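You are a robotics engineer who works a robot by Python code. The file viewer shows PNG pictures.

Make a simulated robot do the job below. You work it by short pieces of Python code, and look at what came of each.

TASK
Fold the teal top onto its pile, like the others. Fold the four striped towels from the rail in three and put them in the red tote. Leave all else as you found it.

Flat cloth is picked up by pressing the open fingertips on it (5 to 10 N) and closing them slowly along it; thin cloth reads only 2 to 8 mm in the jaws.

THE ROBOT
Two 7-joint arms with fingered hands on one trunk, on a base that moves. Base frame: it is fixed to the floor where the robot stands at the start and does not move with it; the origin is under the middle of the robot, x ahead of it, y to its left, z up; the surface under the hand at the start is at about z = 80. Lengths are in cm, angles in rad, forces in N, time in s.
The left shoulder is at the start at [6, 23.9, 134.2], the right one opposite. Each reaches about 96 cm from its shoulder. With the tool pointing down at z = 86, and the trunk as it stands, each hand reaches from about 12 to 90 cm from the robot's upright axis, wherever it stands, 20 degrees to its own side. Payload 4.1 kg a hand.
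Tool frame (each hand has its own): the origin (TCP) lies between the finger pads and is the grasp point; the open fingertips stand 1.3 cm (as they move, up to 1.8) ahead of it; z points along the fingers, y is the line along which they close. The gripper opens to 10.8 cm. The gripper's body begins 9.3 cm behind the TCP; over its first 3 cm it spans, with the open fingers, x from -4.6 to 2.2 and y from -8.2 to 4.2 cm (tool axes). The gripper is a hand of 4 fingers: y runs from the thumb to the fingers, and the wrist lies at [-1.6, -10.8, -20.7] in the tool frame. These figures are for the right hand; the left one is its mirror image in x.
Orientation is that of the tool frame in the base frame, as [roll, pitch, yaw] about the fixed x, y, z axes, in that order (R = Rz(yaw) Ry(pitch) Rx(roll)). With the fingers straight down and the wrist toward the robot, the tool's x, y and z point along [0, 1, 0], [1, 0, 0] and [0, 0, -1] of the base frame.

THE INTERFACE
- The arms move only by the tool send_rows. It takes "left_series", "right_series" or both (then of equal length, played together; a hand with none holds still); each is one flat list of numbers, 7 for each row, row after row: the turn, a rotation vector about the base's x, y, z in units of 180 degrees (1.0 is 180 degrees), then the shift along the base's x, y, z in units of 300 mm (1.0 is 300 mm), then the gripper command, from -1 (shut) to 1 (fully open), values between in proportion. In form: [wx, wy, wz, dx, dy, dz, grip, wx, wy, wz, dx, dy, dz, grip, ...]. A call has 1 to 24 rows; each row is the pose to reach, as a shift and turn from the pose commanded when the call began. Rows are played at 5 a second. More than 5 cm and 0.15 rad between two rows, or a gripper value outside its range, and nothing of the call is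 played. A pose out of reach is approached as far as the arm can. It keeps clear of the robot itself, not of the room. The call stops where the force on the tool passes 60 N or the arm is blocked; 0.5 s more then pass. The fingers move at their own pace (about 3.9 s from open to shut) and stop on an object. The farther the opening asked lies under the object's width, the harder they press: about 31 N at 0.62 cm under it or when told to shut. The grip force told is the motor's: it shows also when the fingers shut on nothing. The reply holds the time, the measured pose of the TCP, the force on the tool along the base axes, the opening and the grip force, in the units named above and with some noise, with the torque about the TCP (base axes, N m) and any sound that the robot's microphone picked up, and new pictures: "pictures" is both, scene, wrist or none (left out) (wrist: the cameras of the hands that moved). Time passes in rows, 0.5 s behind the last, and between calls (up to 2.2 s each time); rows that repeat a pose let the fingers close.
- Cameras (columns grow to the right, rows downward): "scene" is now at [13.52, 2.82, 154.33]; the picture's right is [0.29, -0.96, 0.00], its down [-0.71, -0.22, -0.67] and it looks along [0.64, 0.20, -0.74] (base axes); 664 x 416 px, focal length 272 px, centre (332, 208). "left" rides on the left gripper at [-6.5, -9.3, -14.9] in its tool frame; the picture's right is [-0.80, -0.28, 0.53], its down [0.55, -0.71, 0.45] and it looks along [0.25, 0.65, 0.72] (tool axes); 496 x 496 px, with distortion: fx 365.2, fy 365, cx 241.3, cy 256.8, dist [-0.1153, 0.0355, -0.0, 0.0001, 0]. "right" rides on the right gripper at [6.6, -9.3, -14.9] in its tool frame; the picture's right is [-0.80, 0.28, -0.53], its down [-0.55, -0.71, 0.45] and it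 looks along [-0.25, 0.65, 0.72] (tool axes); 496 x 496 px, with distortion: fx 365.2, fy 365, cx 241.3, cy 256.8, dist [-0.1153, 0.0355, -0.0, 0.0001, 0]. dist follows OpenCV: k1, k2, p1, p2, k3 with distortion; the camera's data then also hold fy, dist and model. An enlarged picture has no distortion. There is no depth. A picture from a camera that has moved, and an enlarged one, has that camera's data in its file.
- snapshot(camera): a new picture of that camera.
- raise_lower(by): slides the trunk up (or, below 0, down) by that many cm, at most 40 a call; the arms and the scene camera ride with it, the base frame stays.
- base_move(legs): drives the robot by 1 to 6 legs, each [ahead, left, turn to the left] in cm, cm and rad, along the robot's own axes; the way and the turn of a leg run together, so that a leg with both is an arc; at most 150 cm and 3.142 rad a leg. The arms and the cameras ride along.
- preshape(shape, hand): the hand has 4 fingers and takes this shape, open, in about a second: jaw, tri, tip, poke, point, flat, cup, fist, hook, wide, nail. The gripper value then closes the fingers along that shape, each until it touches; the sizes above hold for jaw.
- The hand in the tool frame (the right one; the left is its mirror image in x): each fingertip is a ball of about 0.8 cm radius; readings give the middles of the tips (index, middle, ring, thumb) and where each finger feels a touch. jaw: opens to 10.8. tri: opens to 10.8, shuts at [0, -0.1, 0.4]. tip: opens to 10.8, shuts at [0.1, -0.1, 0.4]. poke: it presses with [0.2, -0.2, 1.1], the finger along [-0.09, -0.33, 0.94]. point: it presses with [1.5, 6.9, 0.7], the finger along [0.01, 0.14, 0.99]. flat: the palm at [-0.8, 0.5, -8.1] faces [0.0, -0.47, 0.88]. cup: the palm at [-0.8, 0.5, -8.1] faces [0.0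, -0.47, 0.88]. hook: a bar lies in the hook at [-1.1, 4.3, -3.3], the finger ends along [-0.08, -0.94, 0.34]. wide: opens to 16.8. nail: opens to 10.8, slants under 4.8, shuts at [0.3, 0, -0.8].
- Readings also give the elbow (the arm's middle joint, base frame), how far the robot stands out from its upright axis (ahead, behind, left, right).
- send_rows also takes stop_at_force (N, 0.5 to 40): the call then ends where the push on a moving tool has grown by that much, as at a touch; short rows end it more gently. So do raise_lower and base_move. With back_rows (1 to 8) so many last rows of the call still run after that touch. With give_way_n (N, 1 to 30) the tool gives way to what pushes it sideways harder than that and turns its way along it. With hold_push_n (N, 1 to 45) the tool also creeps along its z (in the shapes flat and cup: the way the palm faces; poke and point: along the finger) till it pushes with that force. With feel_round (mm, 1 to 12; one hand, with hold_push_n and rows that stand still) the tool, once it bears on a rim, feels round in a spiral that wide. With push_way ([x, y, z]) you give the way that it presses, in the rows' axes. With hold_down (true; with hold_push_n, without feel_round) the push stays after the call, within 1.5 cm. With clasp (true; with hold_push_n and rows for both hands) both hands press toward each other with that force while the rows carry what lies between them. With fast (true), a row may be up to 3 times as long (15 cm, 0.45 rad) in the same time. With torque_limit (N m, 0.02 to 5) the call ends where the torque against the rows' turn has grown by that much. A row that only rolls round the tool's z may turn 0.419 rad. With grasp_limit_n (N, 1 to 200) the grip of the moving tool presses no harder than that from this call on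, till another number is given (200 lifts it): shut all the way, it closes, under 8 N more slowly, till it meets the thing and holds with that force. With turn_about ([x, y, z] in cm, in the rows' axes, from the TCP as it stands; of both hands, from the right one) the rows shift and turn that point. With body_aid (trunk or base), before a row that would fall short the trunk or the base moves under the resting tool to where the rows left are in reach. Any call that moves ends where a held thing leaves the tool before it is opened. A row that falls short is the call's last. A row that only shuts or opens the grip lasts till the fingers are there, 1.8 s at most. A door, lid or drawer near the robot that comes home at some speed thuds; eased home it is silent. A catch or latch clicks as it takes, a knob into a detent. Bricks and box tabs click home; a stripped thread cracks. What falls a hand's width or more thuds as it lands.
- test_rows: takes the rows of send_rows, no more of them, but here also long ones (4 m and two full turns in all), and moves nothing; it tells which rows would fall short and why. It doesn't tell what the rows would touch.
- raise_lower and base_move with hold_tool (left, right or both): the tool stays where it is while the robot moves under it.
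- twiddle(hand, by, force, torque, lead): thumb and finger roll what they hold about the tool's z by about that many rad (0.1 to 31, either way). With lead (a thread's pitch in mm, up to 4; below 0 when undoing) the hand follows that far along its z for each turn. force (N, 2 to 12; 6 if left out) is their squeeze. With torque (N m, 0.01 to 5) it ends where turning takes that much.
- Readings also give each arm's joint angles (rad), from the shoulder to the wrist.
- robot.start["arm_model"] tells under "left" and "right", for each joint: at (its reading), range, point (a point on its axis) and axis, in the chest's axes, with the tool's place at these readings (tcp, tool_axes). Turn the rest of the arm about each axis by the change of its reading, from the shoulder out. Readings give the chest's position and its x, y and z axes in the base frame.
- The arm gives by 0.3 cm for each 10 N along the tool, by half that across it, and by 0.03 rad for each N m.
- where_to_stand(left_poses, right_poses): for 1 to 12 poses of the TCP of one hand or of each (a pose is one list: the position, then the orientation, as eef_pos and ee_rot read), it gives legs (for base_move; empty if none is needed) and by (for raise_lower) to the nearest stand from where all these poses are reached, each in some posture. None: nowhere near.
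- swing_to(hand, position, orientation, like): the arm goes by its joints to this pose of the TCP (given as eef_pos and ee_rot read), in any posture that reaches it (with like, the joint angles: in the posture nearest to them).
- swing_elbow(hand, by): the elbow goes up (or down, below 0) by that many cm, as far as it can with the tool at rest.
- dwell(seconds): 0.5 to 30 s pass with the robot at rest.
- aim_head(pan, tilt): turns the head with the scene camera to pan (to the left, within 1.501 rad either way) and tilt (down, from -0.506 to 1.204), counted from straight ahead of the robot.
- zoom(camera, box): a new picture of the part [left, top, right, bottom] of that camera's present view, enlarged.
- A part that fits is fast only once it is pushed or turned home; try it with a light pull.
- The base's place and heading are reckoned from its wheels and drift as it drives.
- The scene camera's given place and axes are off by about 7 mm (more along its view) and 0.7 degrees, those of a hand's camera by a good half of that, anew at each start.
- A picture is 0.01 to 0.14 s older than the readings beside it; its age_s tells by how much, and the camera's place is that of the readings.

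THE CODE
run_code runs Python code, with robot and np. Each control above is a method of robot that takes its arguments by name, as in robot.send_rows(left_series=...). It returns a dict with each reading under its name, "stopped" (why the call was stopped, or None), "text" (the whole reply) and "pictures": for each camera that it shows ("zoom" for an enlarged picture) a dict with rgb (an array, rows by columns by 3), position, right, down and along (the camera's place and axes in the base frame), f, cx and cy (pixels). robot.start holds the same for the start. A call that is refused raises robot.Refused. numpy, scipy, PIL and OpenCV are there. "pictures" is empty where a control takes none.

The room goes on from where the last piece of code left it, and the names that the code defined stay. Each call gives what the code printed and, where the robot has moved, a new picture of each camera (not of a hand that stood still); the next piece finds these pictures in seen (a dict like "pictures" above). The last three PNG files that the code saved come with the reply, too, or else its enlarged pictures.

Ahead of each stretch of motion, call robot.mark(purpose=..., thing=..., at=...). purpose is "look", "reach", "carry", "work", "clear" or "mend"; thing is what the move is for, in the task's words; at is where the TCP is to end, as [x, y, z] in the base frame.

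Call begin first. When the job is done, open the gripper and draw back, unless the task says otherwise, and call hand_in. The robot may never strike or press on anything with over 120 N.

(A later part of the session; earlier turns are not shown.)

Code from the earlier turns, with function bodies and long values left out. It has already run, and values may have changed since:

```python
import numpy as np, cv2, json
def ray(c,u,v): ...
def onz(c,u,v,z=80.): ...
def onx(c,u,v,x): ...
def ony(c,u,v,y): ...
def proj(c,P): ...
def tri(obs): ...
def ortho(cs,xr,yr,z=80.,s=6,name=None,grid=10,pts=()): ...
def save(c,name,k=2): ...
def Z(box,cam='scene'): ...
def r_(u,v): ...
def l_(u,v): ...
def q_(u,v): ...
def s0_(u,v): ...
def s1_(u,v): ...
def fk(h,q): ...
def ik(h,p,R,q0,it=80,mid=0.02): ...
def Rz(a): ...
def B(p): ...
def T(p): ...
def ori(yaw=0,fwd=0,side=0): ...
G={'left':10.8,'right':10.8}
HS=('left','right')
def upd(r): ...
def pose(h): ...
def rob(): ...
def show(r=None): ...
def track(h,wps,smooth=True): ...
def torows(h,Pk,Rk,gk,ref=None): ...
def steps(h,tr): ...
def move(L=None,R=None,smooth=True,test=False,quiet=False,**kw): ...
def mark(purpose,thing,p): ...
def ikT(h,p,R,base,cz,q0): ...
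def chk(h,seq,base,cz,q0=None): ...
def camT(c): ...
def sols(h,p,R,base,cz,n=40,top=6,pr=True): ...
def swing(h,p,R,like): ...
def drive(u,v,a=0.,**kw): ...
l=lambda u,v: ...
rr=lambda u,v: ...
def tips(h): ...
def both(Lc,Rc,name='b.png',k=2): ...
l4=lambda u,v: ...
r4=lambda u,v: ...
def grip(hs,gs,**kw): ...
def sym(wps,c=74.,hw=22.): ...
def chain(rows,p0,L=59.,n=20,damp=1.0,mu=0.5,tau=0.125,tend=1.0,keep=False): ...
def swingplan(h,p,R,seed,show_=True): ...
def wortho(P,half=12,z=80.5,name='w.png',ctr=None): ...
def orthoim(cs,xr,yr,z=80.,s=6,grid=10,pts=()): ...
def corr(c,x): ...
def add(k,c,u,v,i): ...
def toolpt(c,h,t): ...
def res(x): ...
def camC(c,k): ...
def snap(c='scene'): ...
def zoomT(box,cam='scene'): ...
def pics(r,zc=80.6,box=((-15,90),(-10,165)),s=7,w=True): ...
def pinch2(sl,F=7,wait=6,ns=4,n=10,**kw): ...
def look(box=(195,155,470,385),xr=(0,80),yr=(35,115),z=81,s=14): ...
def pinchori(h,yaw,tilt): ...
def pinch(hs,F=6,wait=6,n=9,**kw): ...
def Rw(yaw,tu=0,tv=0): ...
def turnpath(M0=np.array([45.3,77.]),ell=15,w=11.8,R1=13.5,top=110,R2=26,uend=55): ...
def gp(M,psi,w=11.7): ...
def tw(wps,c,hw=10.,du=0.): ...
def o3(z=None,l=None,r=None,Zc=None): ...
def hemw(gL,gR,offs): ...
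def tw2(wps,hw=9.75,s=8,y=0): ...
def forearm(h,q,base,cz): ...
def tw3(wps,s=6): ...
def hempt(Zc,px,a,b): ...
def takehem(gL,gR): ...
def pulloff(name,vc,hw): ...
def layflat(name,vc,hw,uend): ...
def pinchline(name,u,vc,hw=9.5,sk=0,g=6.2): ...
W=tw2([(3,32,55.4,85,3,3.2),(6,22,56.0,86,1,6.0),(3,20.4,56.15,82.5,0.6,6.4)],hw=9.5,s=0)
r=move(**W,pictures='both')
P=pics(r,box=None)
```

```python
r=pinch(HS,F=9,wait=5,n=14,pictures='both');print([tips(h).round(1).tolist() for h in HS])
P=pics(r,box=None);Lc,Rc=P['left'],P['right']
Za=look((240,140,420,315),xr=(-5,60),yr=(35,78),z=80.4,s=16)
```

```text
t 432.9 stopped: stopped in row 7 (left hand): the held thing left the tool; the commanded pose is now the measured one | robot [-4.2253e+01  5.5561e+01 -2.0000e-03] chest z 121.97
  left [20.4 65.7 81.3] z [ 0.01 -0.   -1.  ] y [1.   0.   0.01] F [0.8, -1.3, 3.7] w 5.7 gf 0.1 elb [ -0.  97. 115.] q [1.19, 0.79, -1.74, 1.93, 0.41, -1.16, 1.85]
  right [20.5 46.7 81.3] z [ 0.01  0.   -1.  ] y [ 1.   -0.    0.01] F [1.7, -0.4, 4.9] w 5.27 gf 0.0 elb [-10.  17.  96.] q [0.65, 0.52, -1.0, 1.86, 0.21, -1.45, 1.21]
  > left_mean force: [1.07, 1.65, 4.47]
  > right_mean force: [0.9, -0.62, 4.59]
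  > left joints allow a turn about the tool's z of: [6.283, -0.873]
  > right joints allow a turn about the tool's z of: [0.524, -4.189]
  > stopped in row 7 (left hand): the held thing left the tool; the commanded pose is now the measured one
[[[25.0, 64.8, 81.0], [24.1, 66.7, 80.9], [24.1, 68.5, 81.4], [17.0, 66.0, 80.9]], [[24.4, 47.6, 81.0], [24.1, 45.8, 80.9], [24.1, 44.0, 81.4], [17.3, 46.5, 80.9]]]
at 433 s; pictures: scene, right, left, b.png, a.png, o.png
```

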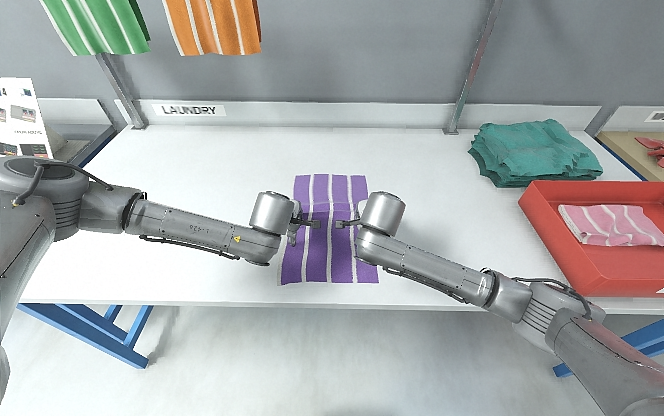

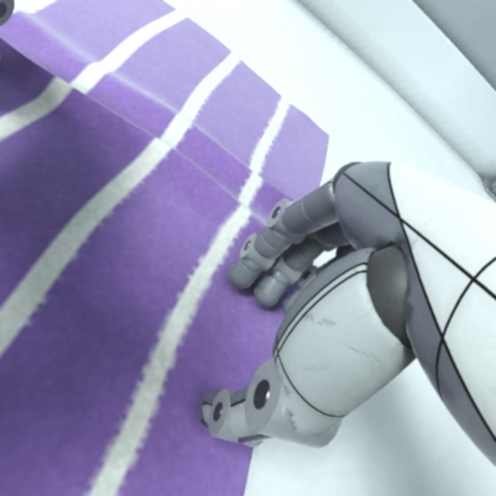

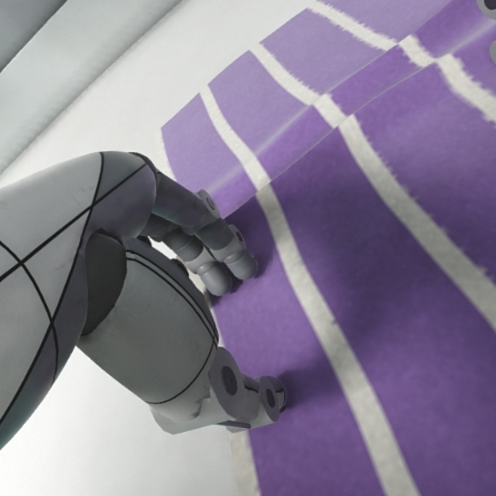

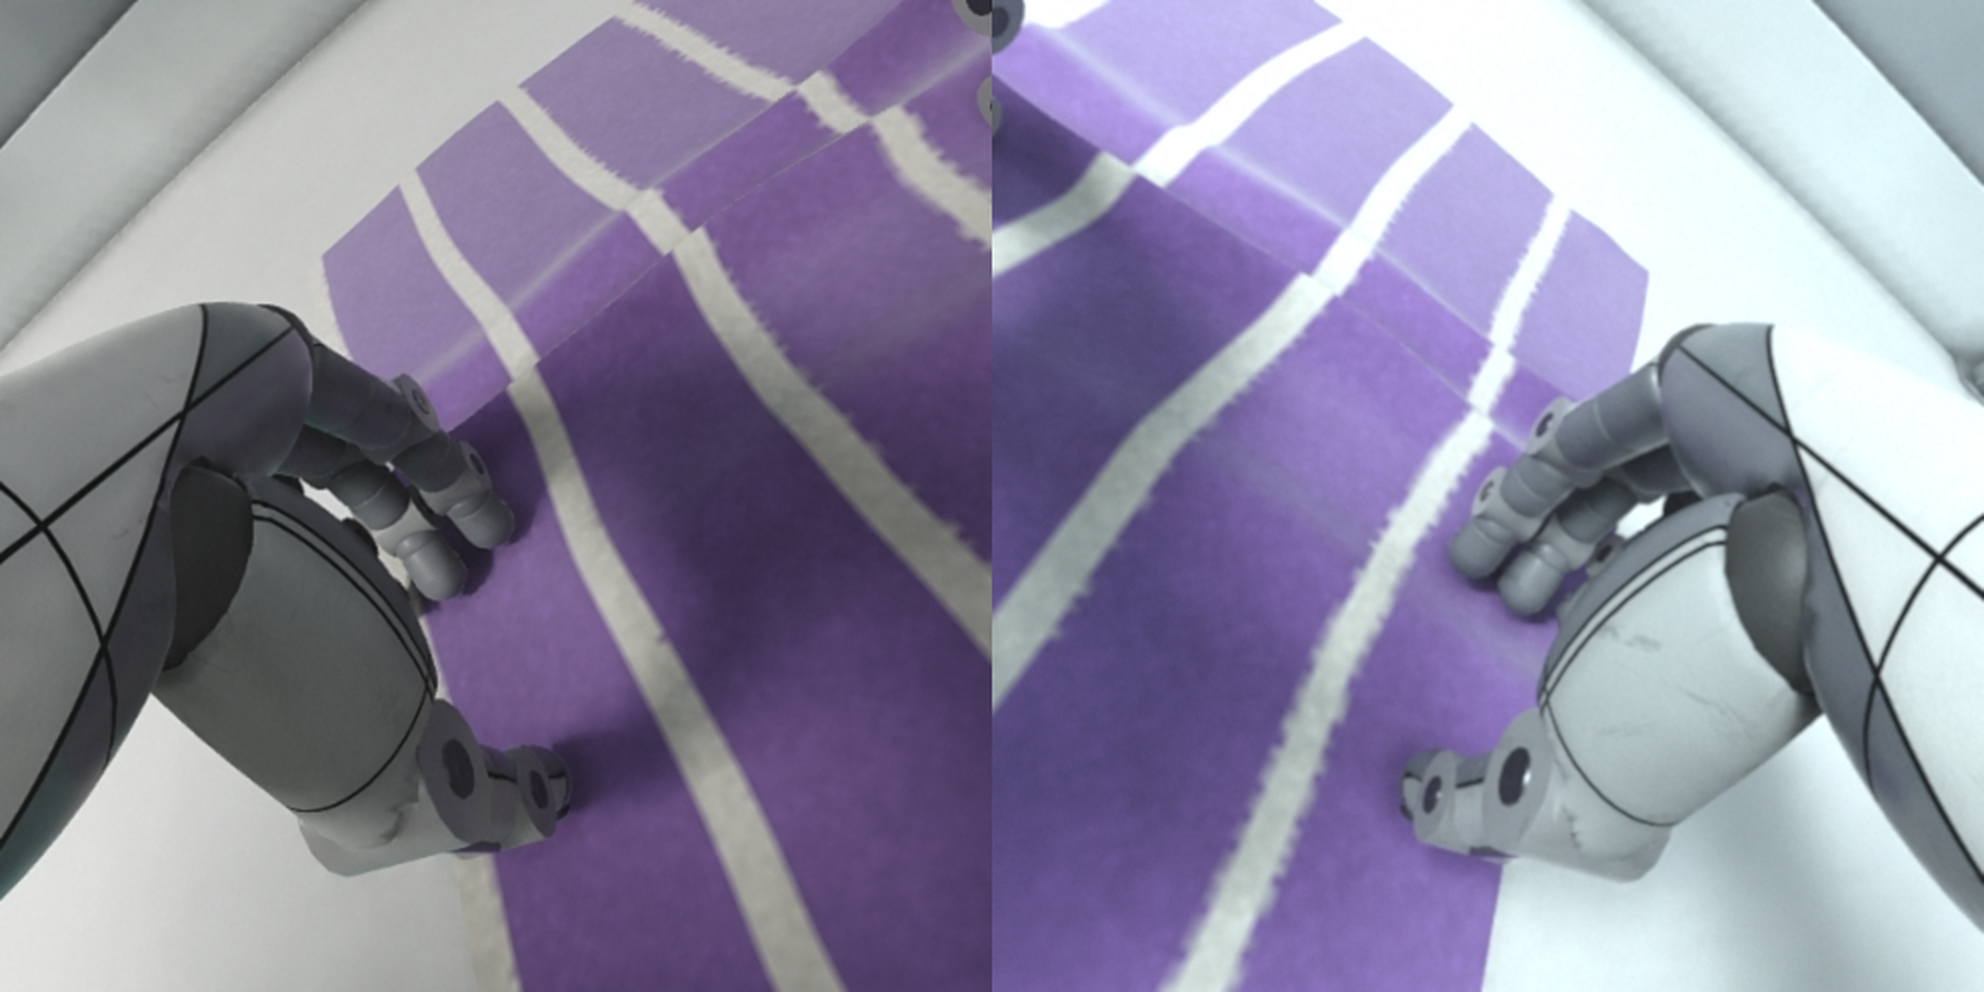

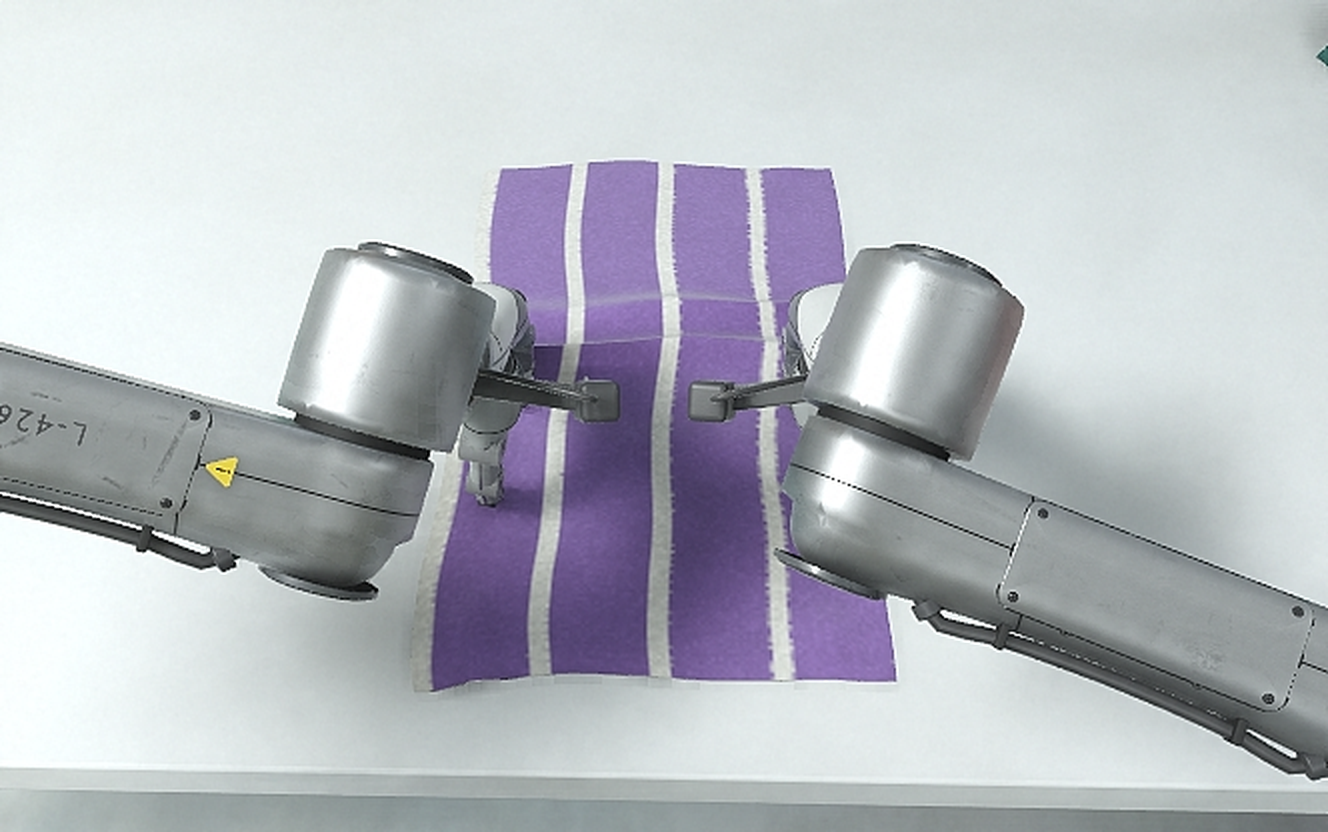

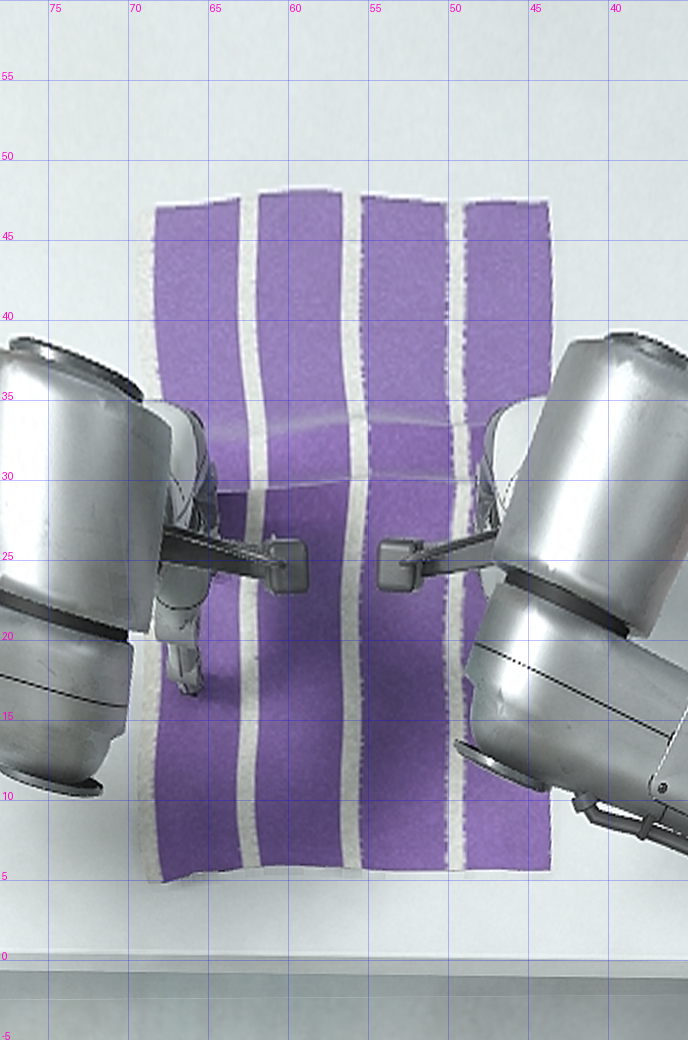

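```python
G['left']=5.4;G['right']=5.3
r=grip(HS,list(np.linspace(5.0,0,11))+[0,0],pictures='both');print([tips(h).round(1).tolist() for h in HS])
P=pics(r,box=None);Lc,Rc=P['left'],P['right']
Za=look((240,140,420,315),xr=(-5,60),yr=(35,78),z=80.4,s=16)
```

```text
t 488.9 stopped: None | robot [-4.2253e+01  5.5561e+01 -2.0000e-03] chest z 121.97
  left [20.4 65.6 81.3] z [ 0.01 -0.   -1.  ] y [1.   0.   0.01] F [1.6, 1.3, 3.5] w 5.51 gf 0.1 elb [ -0.  97. 115.] q [1.19, 0.79, -1.74, 1.93, 0.42, -1.16, 1.85]
  right [20.5 46.7 81.3] z [ 0.01 -0.   -1.  ] y [ 1.   -0.    0.01] F [-0.4, -0.3, 4.0] w 5.53 gf 0.1 elb [-10.  17.  96.] q [0.65, 0.52, -1.0, 1.86, 0.22, -1.45, 1.21]
  > left_mean force: [1.11, 1.37, 4.57]
  > right_mean force: [0.34, -0.33, 3.57]
  > left joints allow a turn about the tool's z of: [6.283, -0.873]
  > right joints allow a turn about the tool's z of: [0.524, -4.189]
[[[23.9, 64.8, 80.9], [23.9, 66.6, 81.0], [24.1, 68.4, 81.4], [16.9, 65.9, 81.0]], [[24.1, 47.6, 81.0], [24.0, 45.9, 81.0], [24.0, 44.0, 81.4], [17.0, 46.5, 81.0]]]
at 489 s; pictures: scene, b.png, a.png, o.png
```

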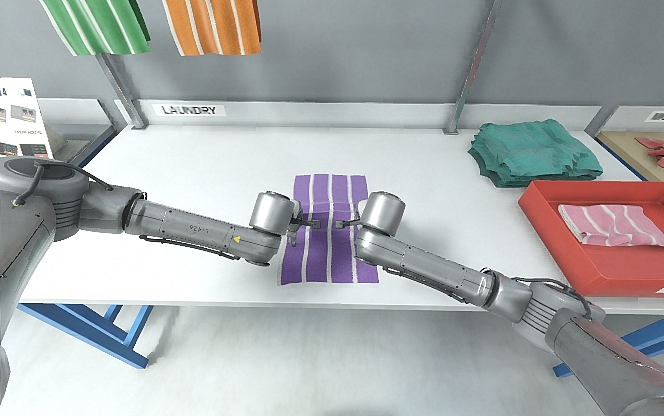

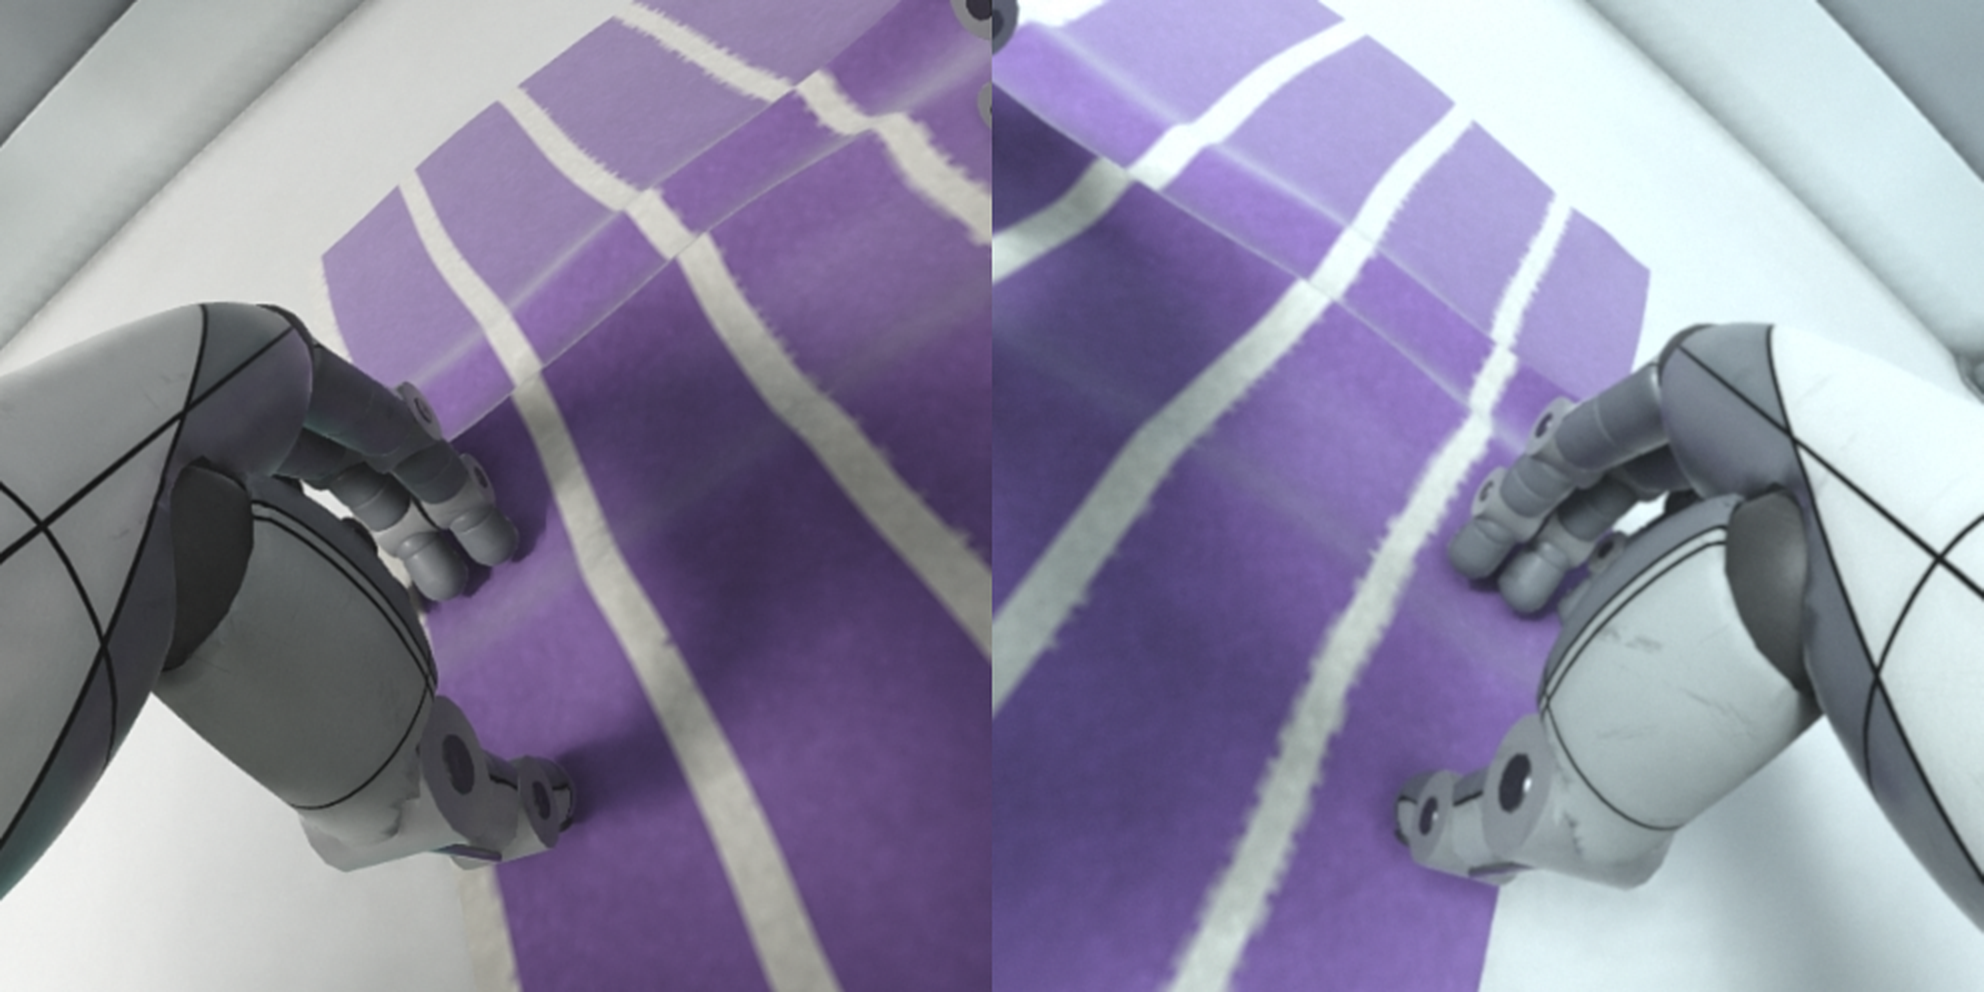

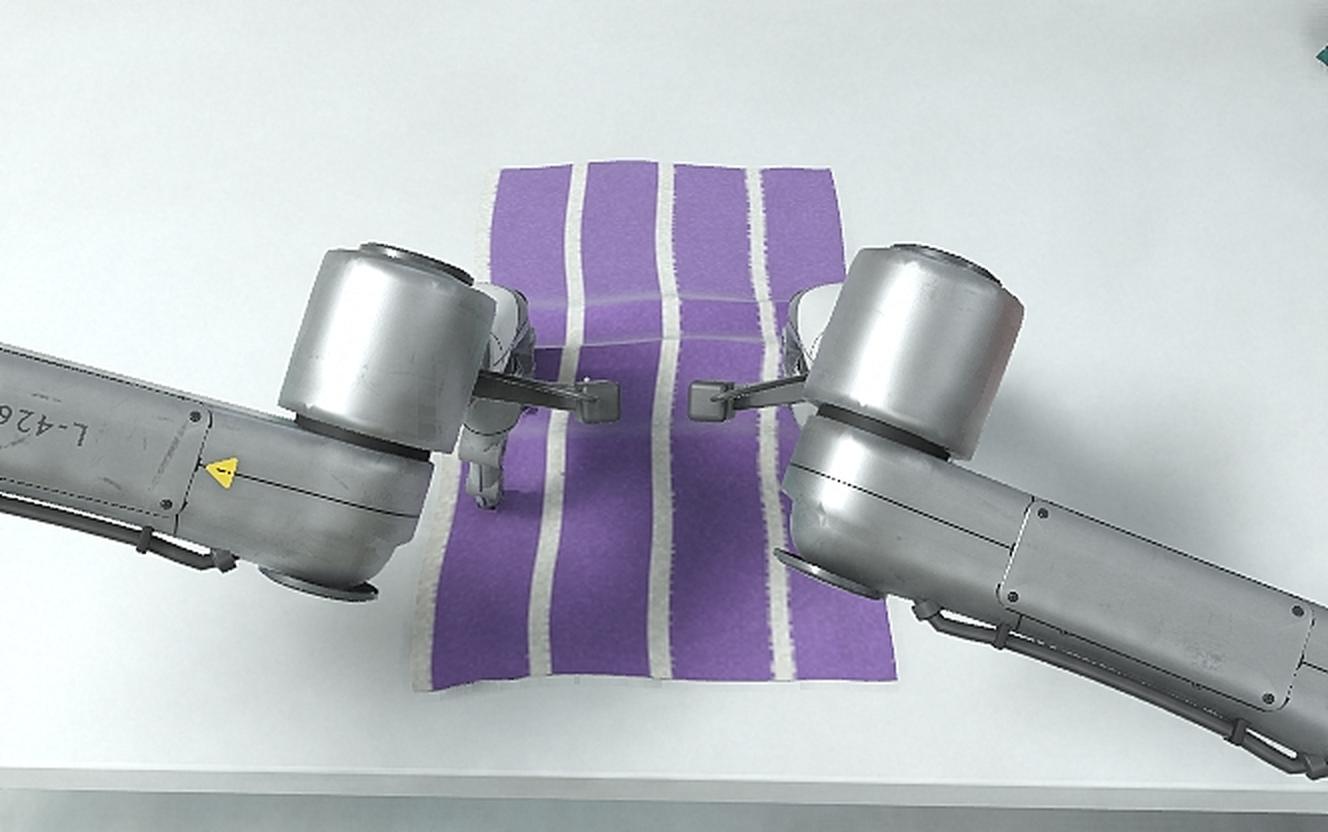

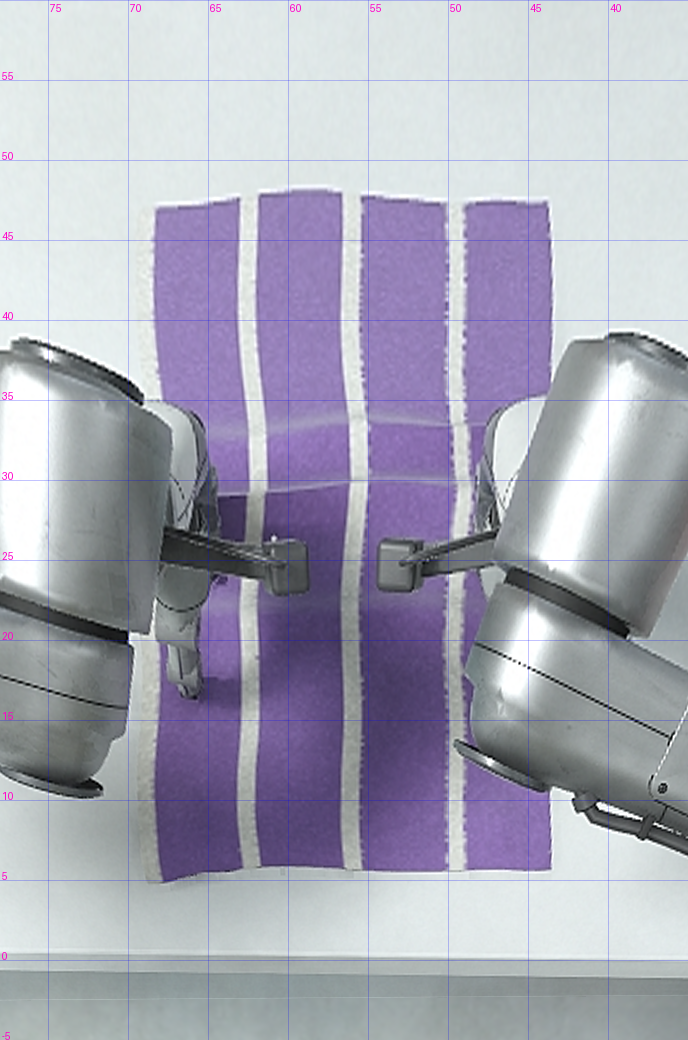

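```python
print(r['text']);print(G)
```

```text
time: 488.9
left_eef_pos: [41.3, 67.08, 81.33]
left_ee_rot: [3.131, 0.002, 1.653]
left_ft_force: [1.6, 1.3, 3.5]
left_mean force: [1.11, 1.37, 4.57]
left_torque: [-0.01, 0.18, -0.09]
left_grip_width: 5.51
left_grasp_force: 0.1
left_shape: jaw
left_fingertips: [[-0.85, 3.54, 0.47], [0.97, 3.54, 0.41], [2.78, 3.71, -0.04], [0.27, -3.46, 0.33]]
left_joint angles: [1.192, 0.787, -1.737, 1.934, 0.417, -1.157, 1.847]
left_elbow: [18.0, 97.0, 114.9]
right_eef_pos: [42.95, 48.23, 81.33]
right_ee_rot: [3.129, 0.0, 1.648]
right_ft_force: [-0.4, -0.3, 4.0]
right_mean force: [0.34, -0.33, 3.57]
right_torque: [0.03, -0.12, 0.03]
right_grip_width: 5.53
right_grasp_force: 0.1
right_shape: jaw
right_fingertips: [[0.93, 3.55, 0.33], [-0.84, 3.53, 0.41], [-2.75, 3.56, -0.01], [-0.28, -3.54, 0.28]]
right_joint angles: [0.651, 0.52, -0.998, 1.859, 0.215, -1.454, 1.206]
right_elbow: [15.2, 16.6, 96.3]
left joints allow a turn about the tool's z of: [6.283, -0.873]
right joints allow a turn about the tool's z of: [0.524, -4.189]
trunk travel left (down, up): [-72.6, 21.4]
robot x, y, heading: [-20.31, 51.96, 0.079]
stands out: [70.0, 29.0, 50.0, 45.0]
chest position: [-19.86, 51.97, 121.97]
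chest axes: [[0.997, 0.0767, -0.0033], [-0.0767, 0.9971, -0.0001], [0.0032, 0.0004, 1.0]]
head pan, tilt: [0.0, 0.798]
{'left': 0.0, 'right': 0.0}
at 489 s; pictures: none, as the robot has not moved
```

```python
def pinch3(hs,F=6,wait=4,n=4,**kw):
    ser={}
    for h in hs:
        g=G[h];ser[h+'_series']=[float(x) for gg in [g]*wait+[0]*n for x in(0,0,0,0,0,0,gg/5.4-1)];G[h]=0.
    r=upd(robot.send_rows(**ser,hold_push_n=F,push_way=[0,0,-1],**kw));show(r);print([tips(h).round(1).tolist() for h in hs]);return r
G['left']=5.5;G['right']=5.5
r=pinch3(HS,F=6.5,wait=2,n=8,pictures='both')
P={k:snap(k) for k in HS};both(P['left'],P['right']);Lc,Rc=P['left'],P['right']
Za=look((240,140,420,315),xr=(-5,60),yr=(35,78),z=80.4,s=16)
```

```text
t 494.0 stopped: None | robot [-4.2253e+01  5.5561e+01 -2.0000e-03] chest z 121.97
  left [20.4 65.6 81.5] z [ 0.01 -0.   -1.  ] y [1.   0.   0.01] F [0.7, 0.0, 7.4] w 0.0 gf 31.1 elb [ -0.  97. 115.] q [1.19, 0.79, -1.73, 1.94, 0.42, -1.16, 1.84]
  right [20.5 46.8 81.4] z [ 0.01  0.   -1.  ] y [ 1.   -0.    0.01] F [-0.4, 0.5, 5.0] w 0.0 gf 31.3 elb [-10.  17.  96.] q [0.65, 0.52, -1.0, 1.86, 0.21, -1.45, 1.2]
  > left_mean force: [0.63, 1.21, 6.92]
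  > right_mean force: [-0.97, -0.54, 6.31]
  > left joints allow a turn about the tool's z of: [6.283, -0.873]
  > right joints allow a turn about the tool's z of: [0.524, -4.189]
[[[20.6, 64.7, 81.1], [20.7, 66.3, 81.1], [20.4, 68.4, 81.5], [19.3, 65.5, 81.0]], [[20.4, 47.7, 80.9], [20.5, 45.4, 81.1], [20.4, 44.0, 81.3], [19.2, 46.7, 81.1]]]
at 494 s; pictures: scene, right, left, b.png, a.png, o.png
```

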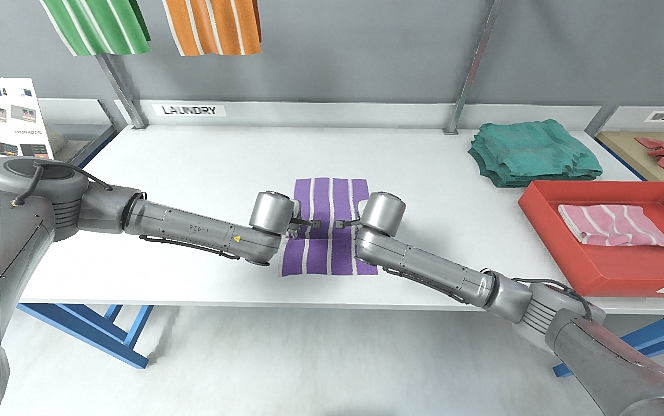

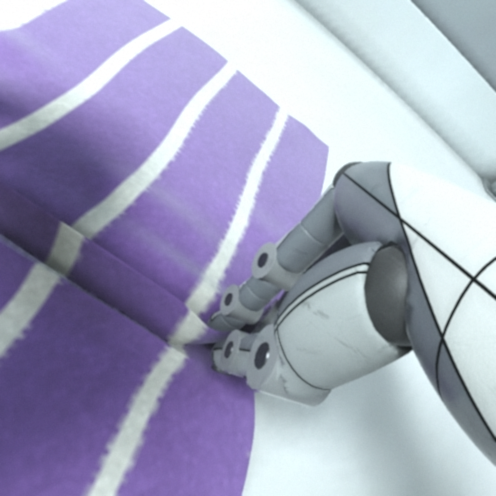

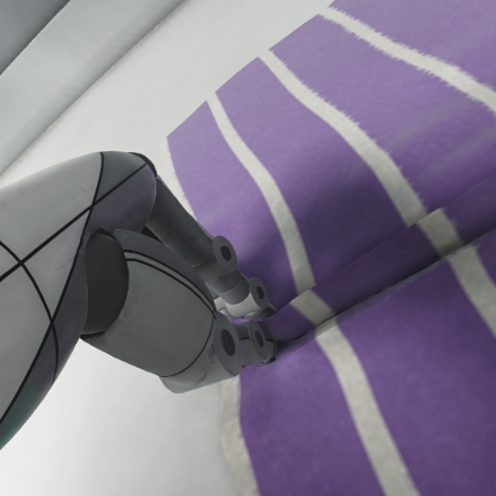

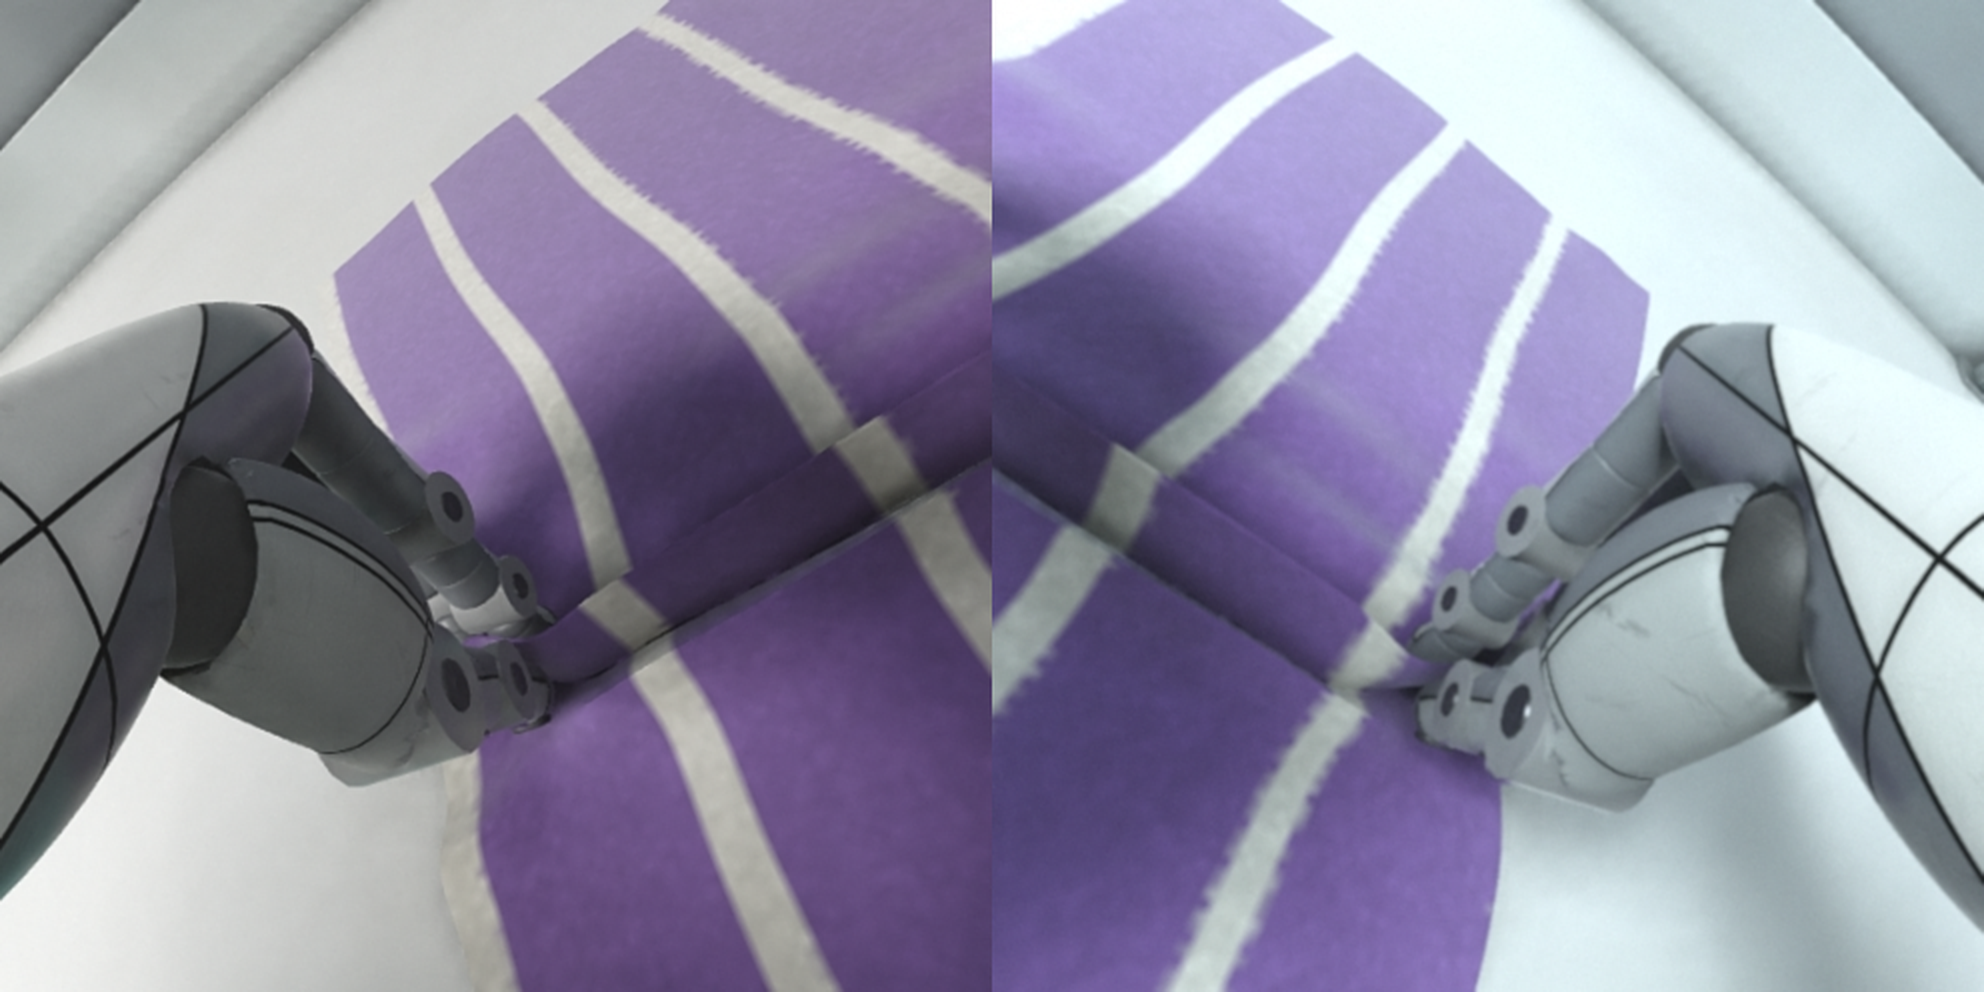

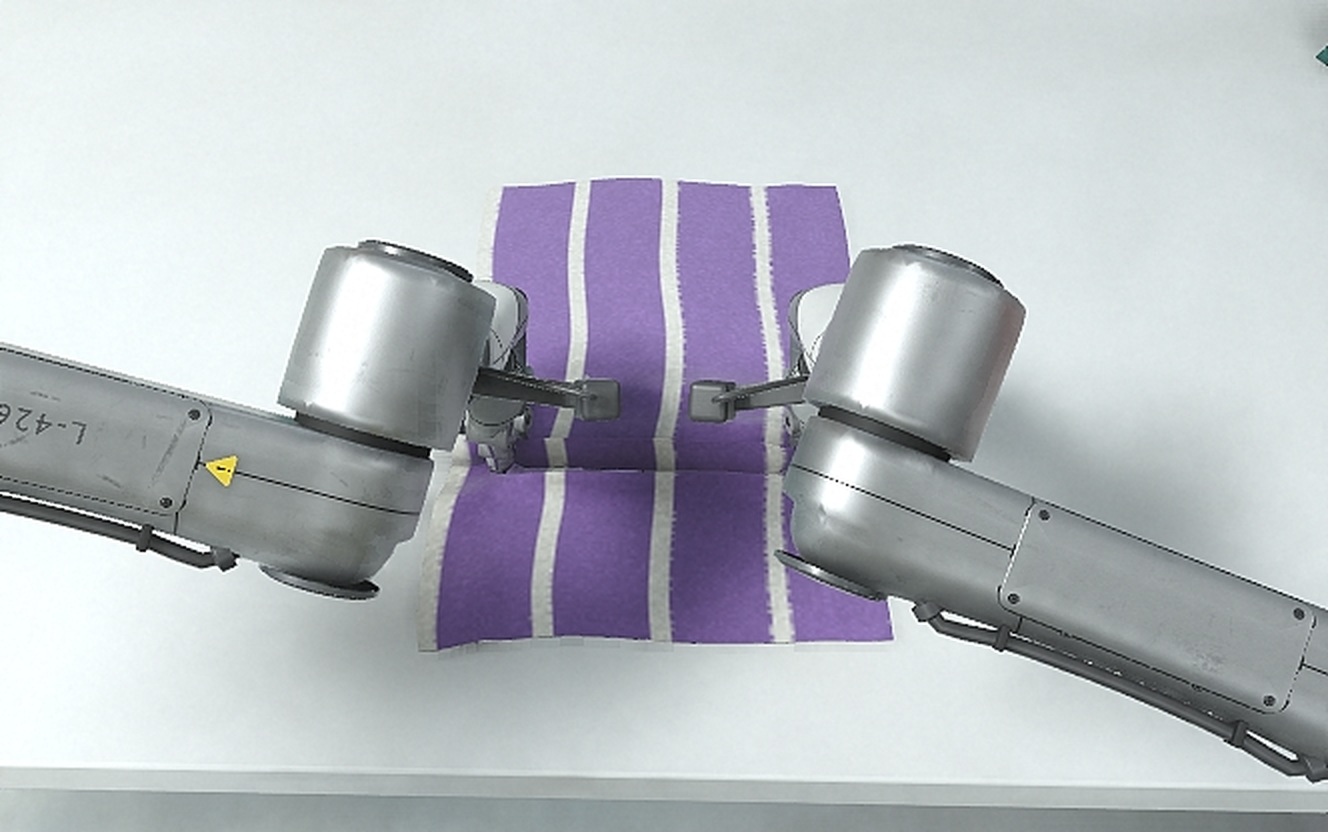

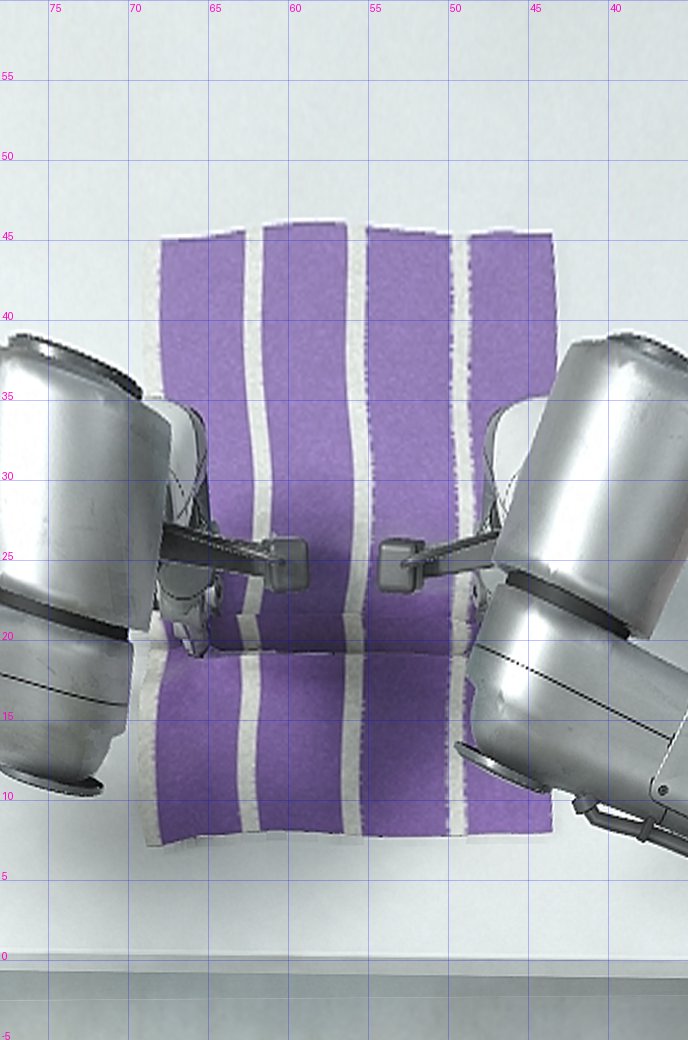

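```python
def lifthang(name,u,vc,hw=9.4):
    mark('carry',name,(20,-27,86))
    W=tw2([(3,u+0.5,vc,85,2,None,0,hw,1),(4,u+2,vc,96,14,None,0,hw,4),(4,23,vc,110,34,None,0,hw,6),(4,21,vc,122,50,None,0,hw,6)])
    r=move(**W,test=True)
    if 'every row' not in r['text']: return None
    return move(**W,pictures='both')
r=lifthang('purple striped towel',20.4,56.2)
P=pics(r,box=None);Lc,Rc=P['left'],P['right']
Za=zoomT((240,50,440,260));save(Za,'a.png',2)
```

```text
N 15 every row is in reach
left fingertips at the last pose, as now bent (base frame): [[42.2, 66.3, 121.5], [42.4, 67.9, 121.6], [41.9, 70.0, 121.4], [41.5, 67.0, 120.5]]
right fingertips at the last pose, as now bent (base frame): [[43.6, 49.3, 121.5], [43.9, 47.0, 121.4], [43.9, 45.5, 121.4], [42.9, 48.3, 120.6]]
rows 15 err {'left': 0.37, 'right': 0.31}
t 497.5 stopped: None | robot [-4.2253e+01  5.5561e+01 -2.0000e-03] chest z 121.93
  left [ 21.   65.7 121.6] z [ 0.76 -0.1  -0.64] y [0.64 0.   0.76] F [2.1, 0.8, -1.3] w 0.0 gf 31.5 elb [ -4. 103. 129.] q [1.5, 1.08, -1.53, 2.41, -0.02, -1.54, 1.9]
  right [ 21.   46.8 121.7] z [ 0.76  0.1  -0.64] y [0.64 0.   0.77] F [1.4, 1.6, -1.9] w 0.0 gf 30.6 elb [ -2.  15. 107.] q [0.95, 0.65, -0.83, 2.34, -0.16, -1.61, 1.2]
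  > left joints allow a turn about the tool's z of: [6.283, -0.524]
  > right joints allow a turn about the tool's z of: [0.698, -5.76]
at 498 s; pictures: scene, right, left, b.png, a.png
```

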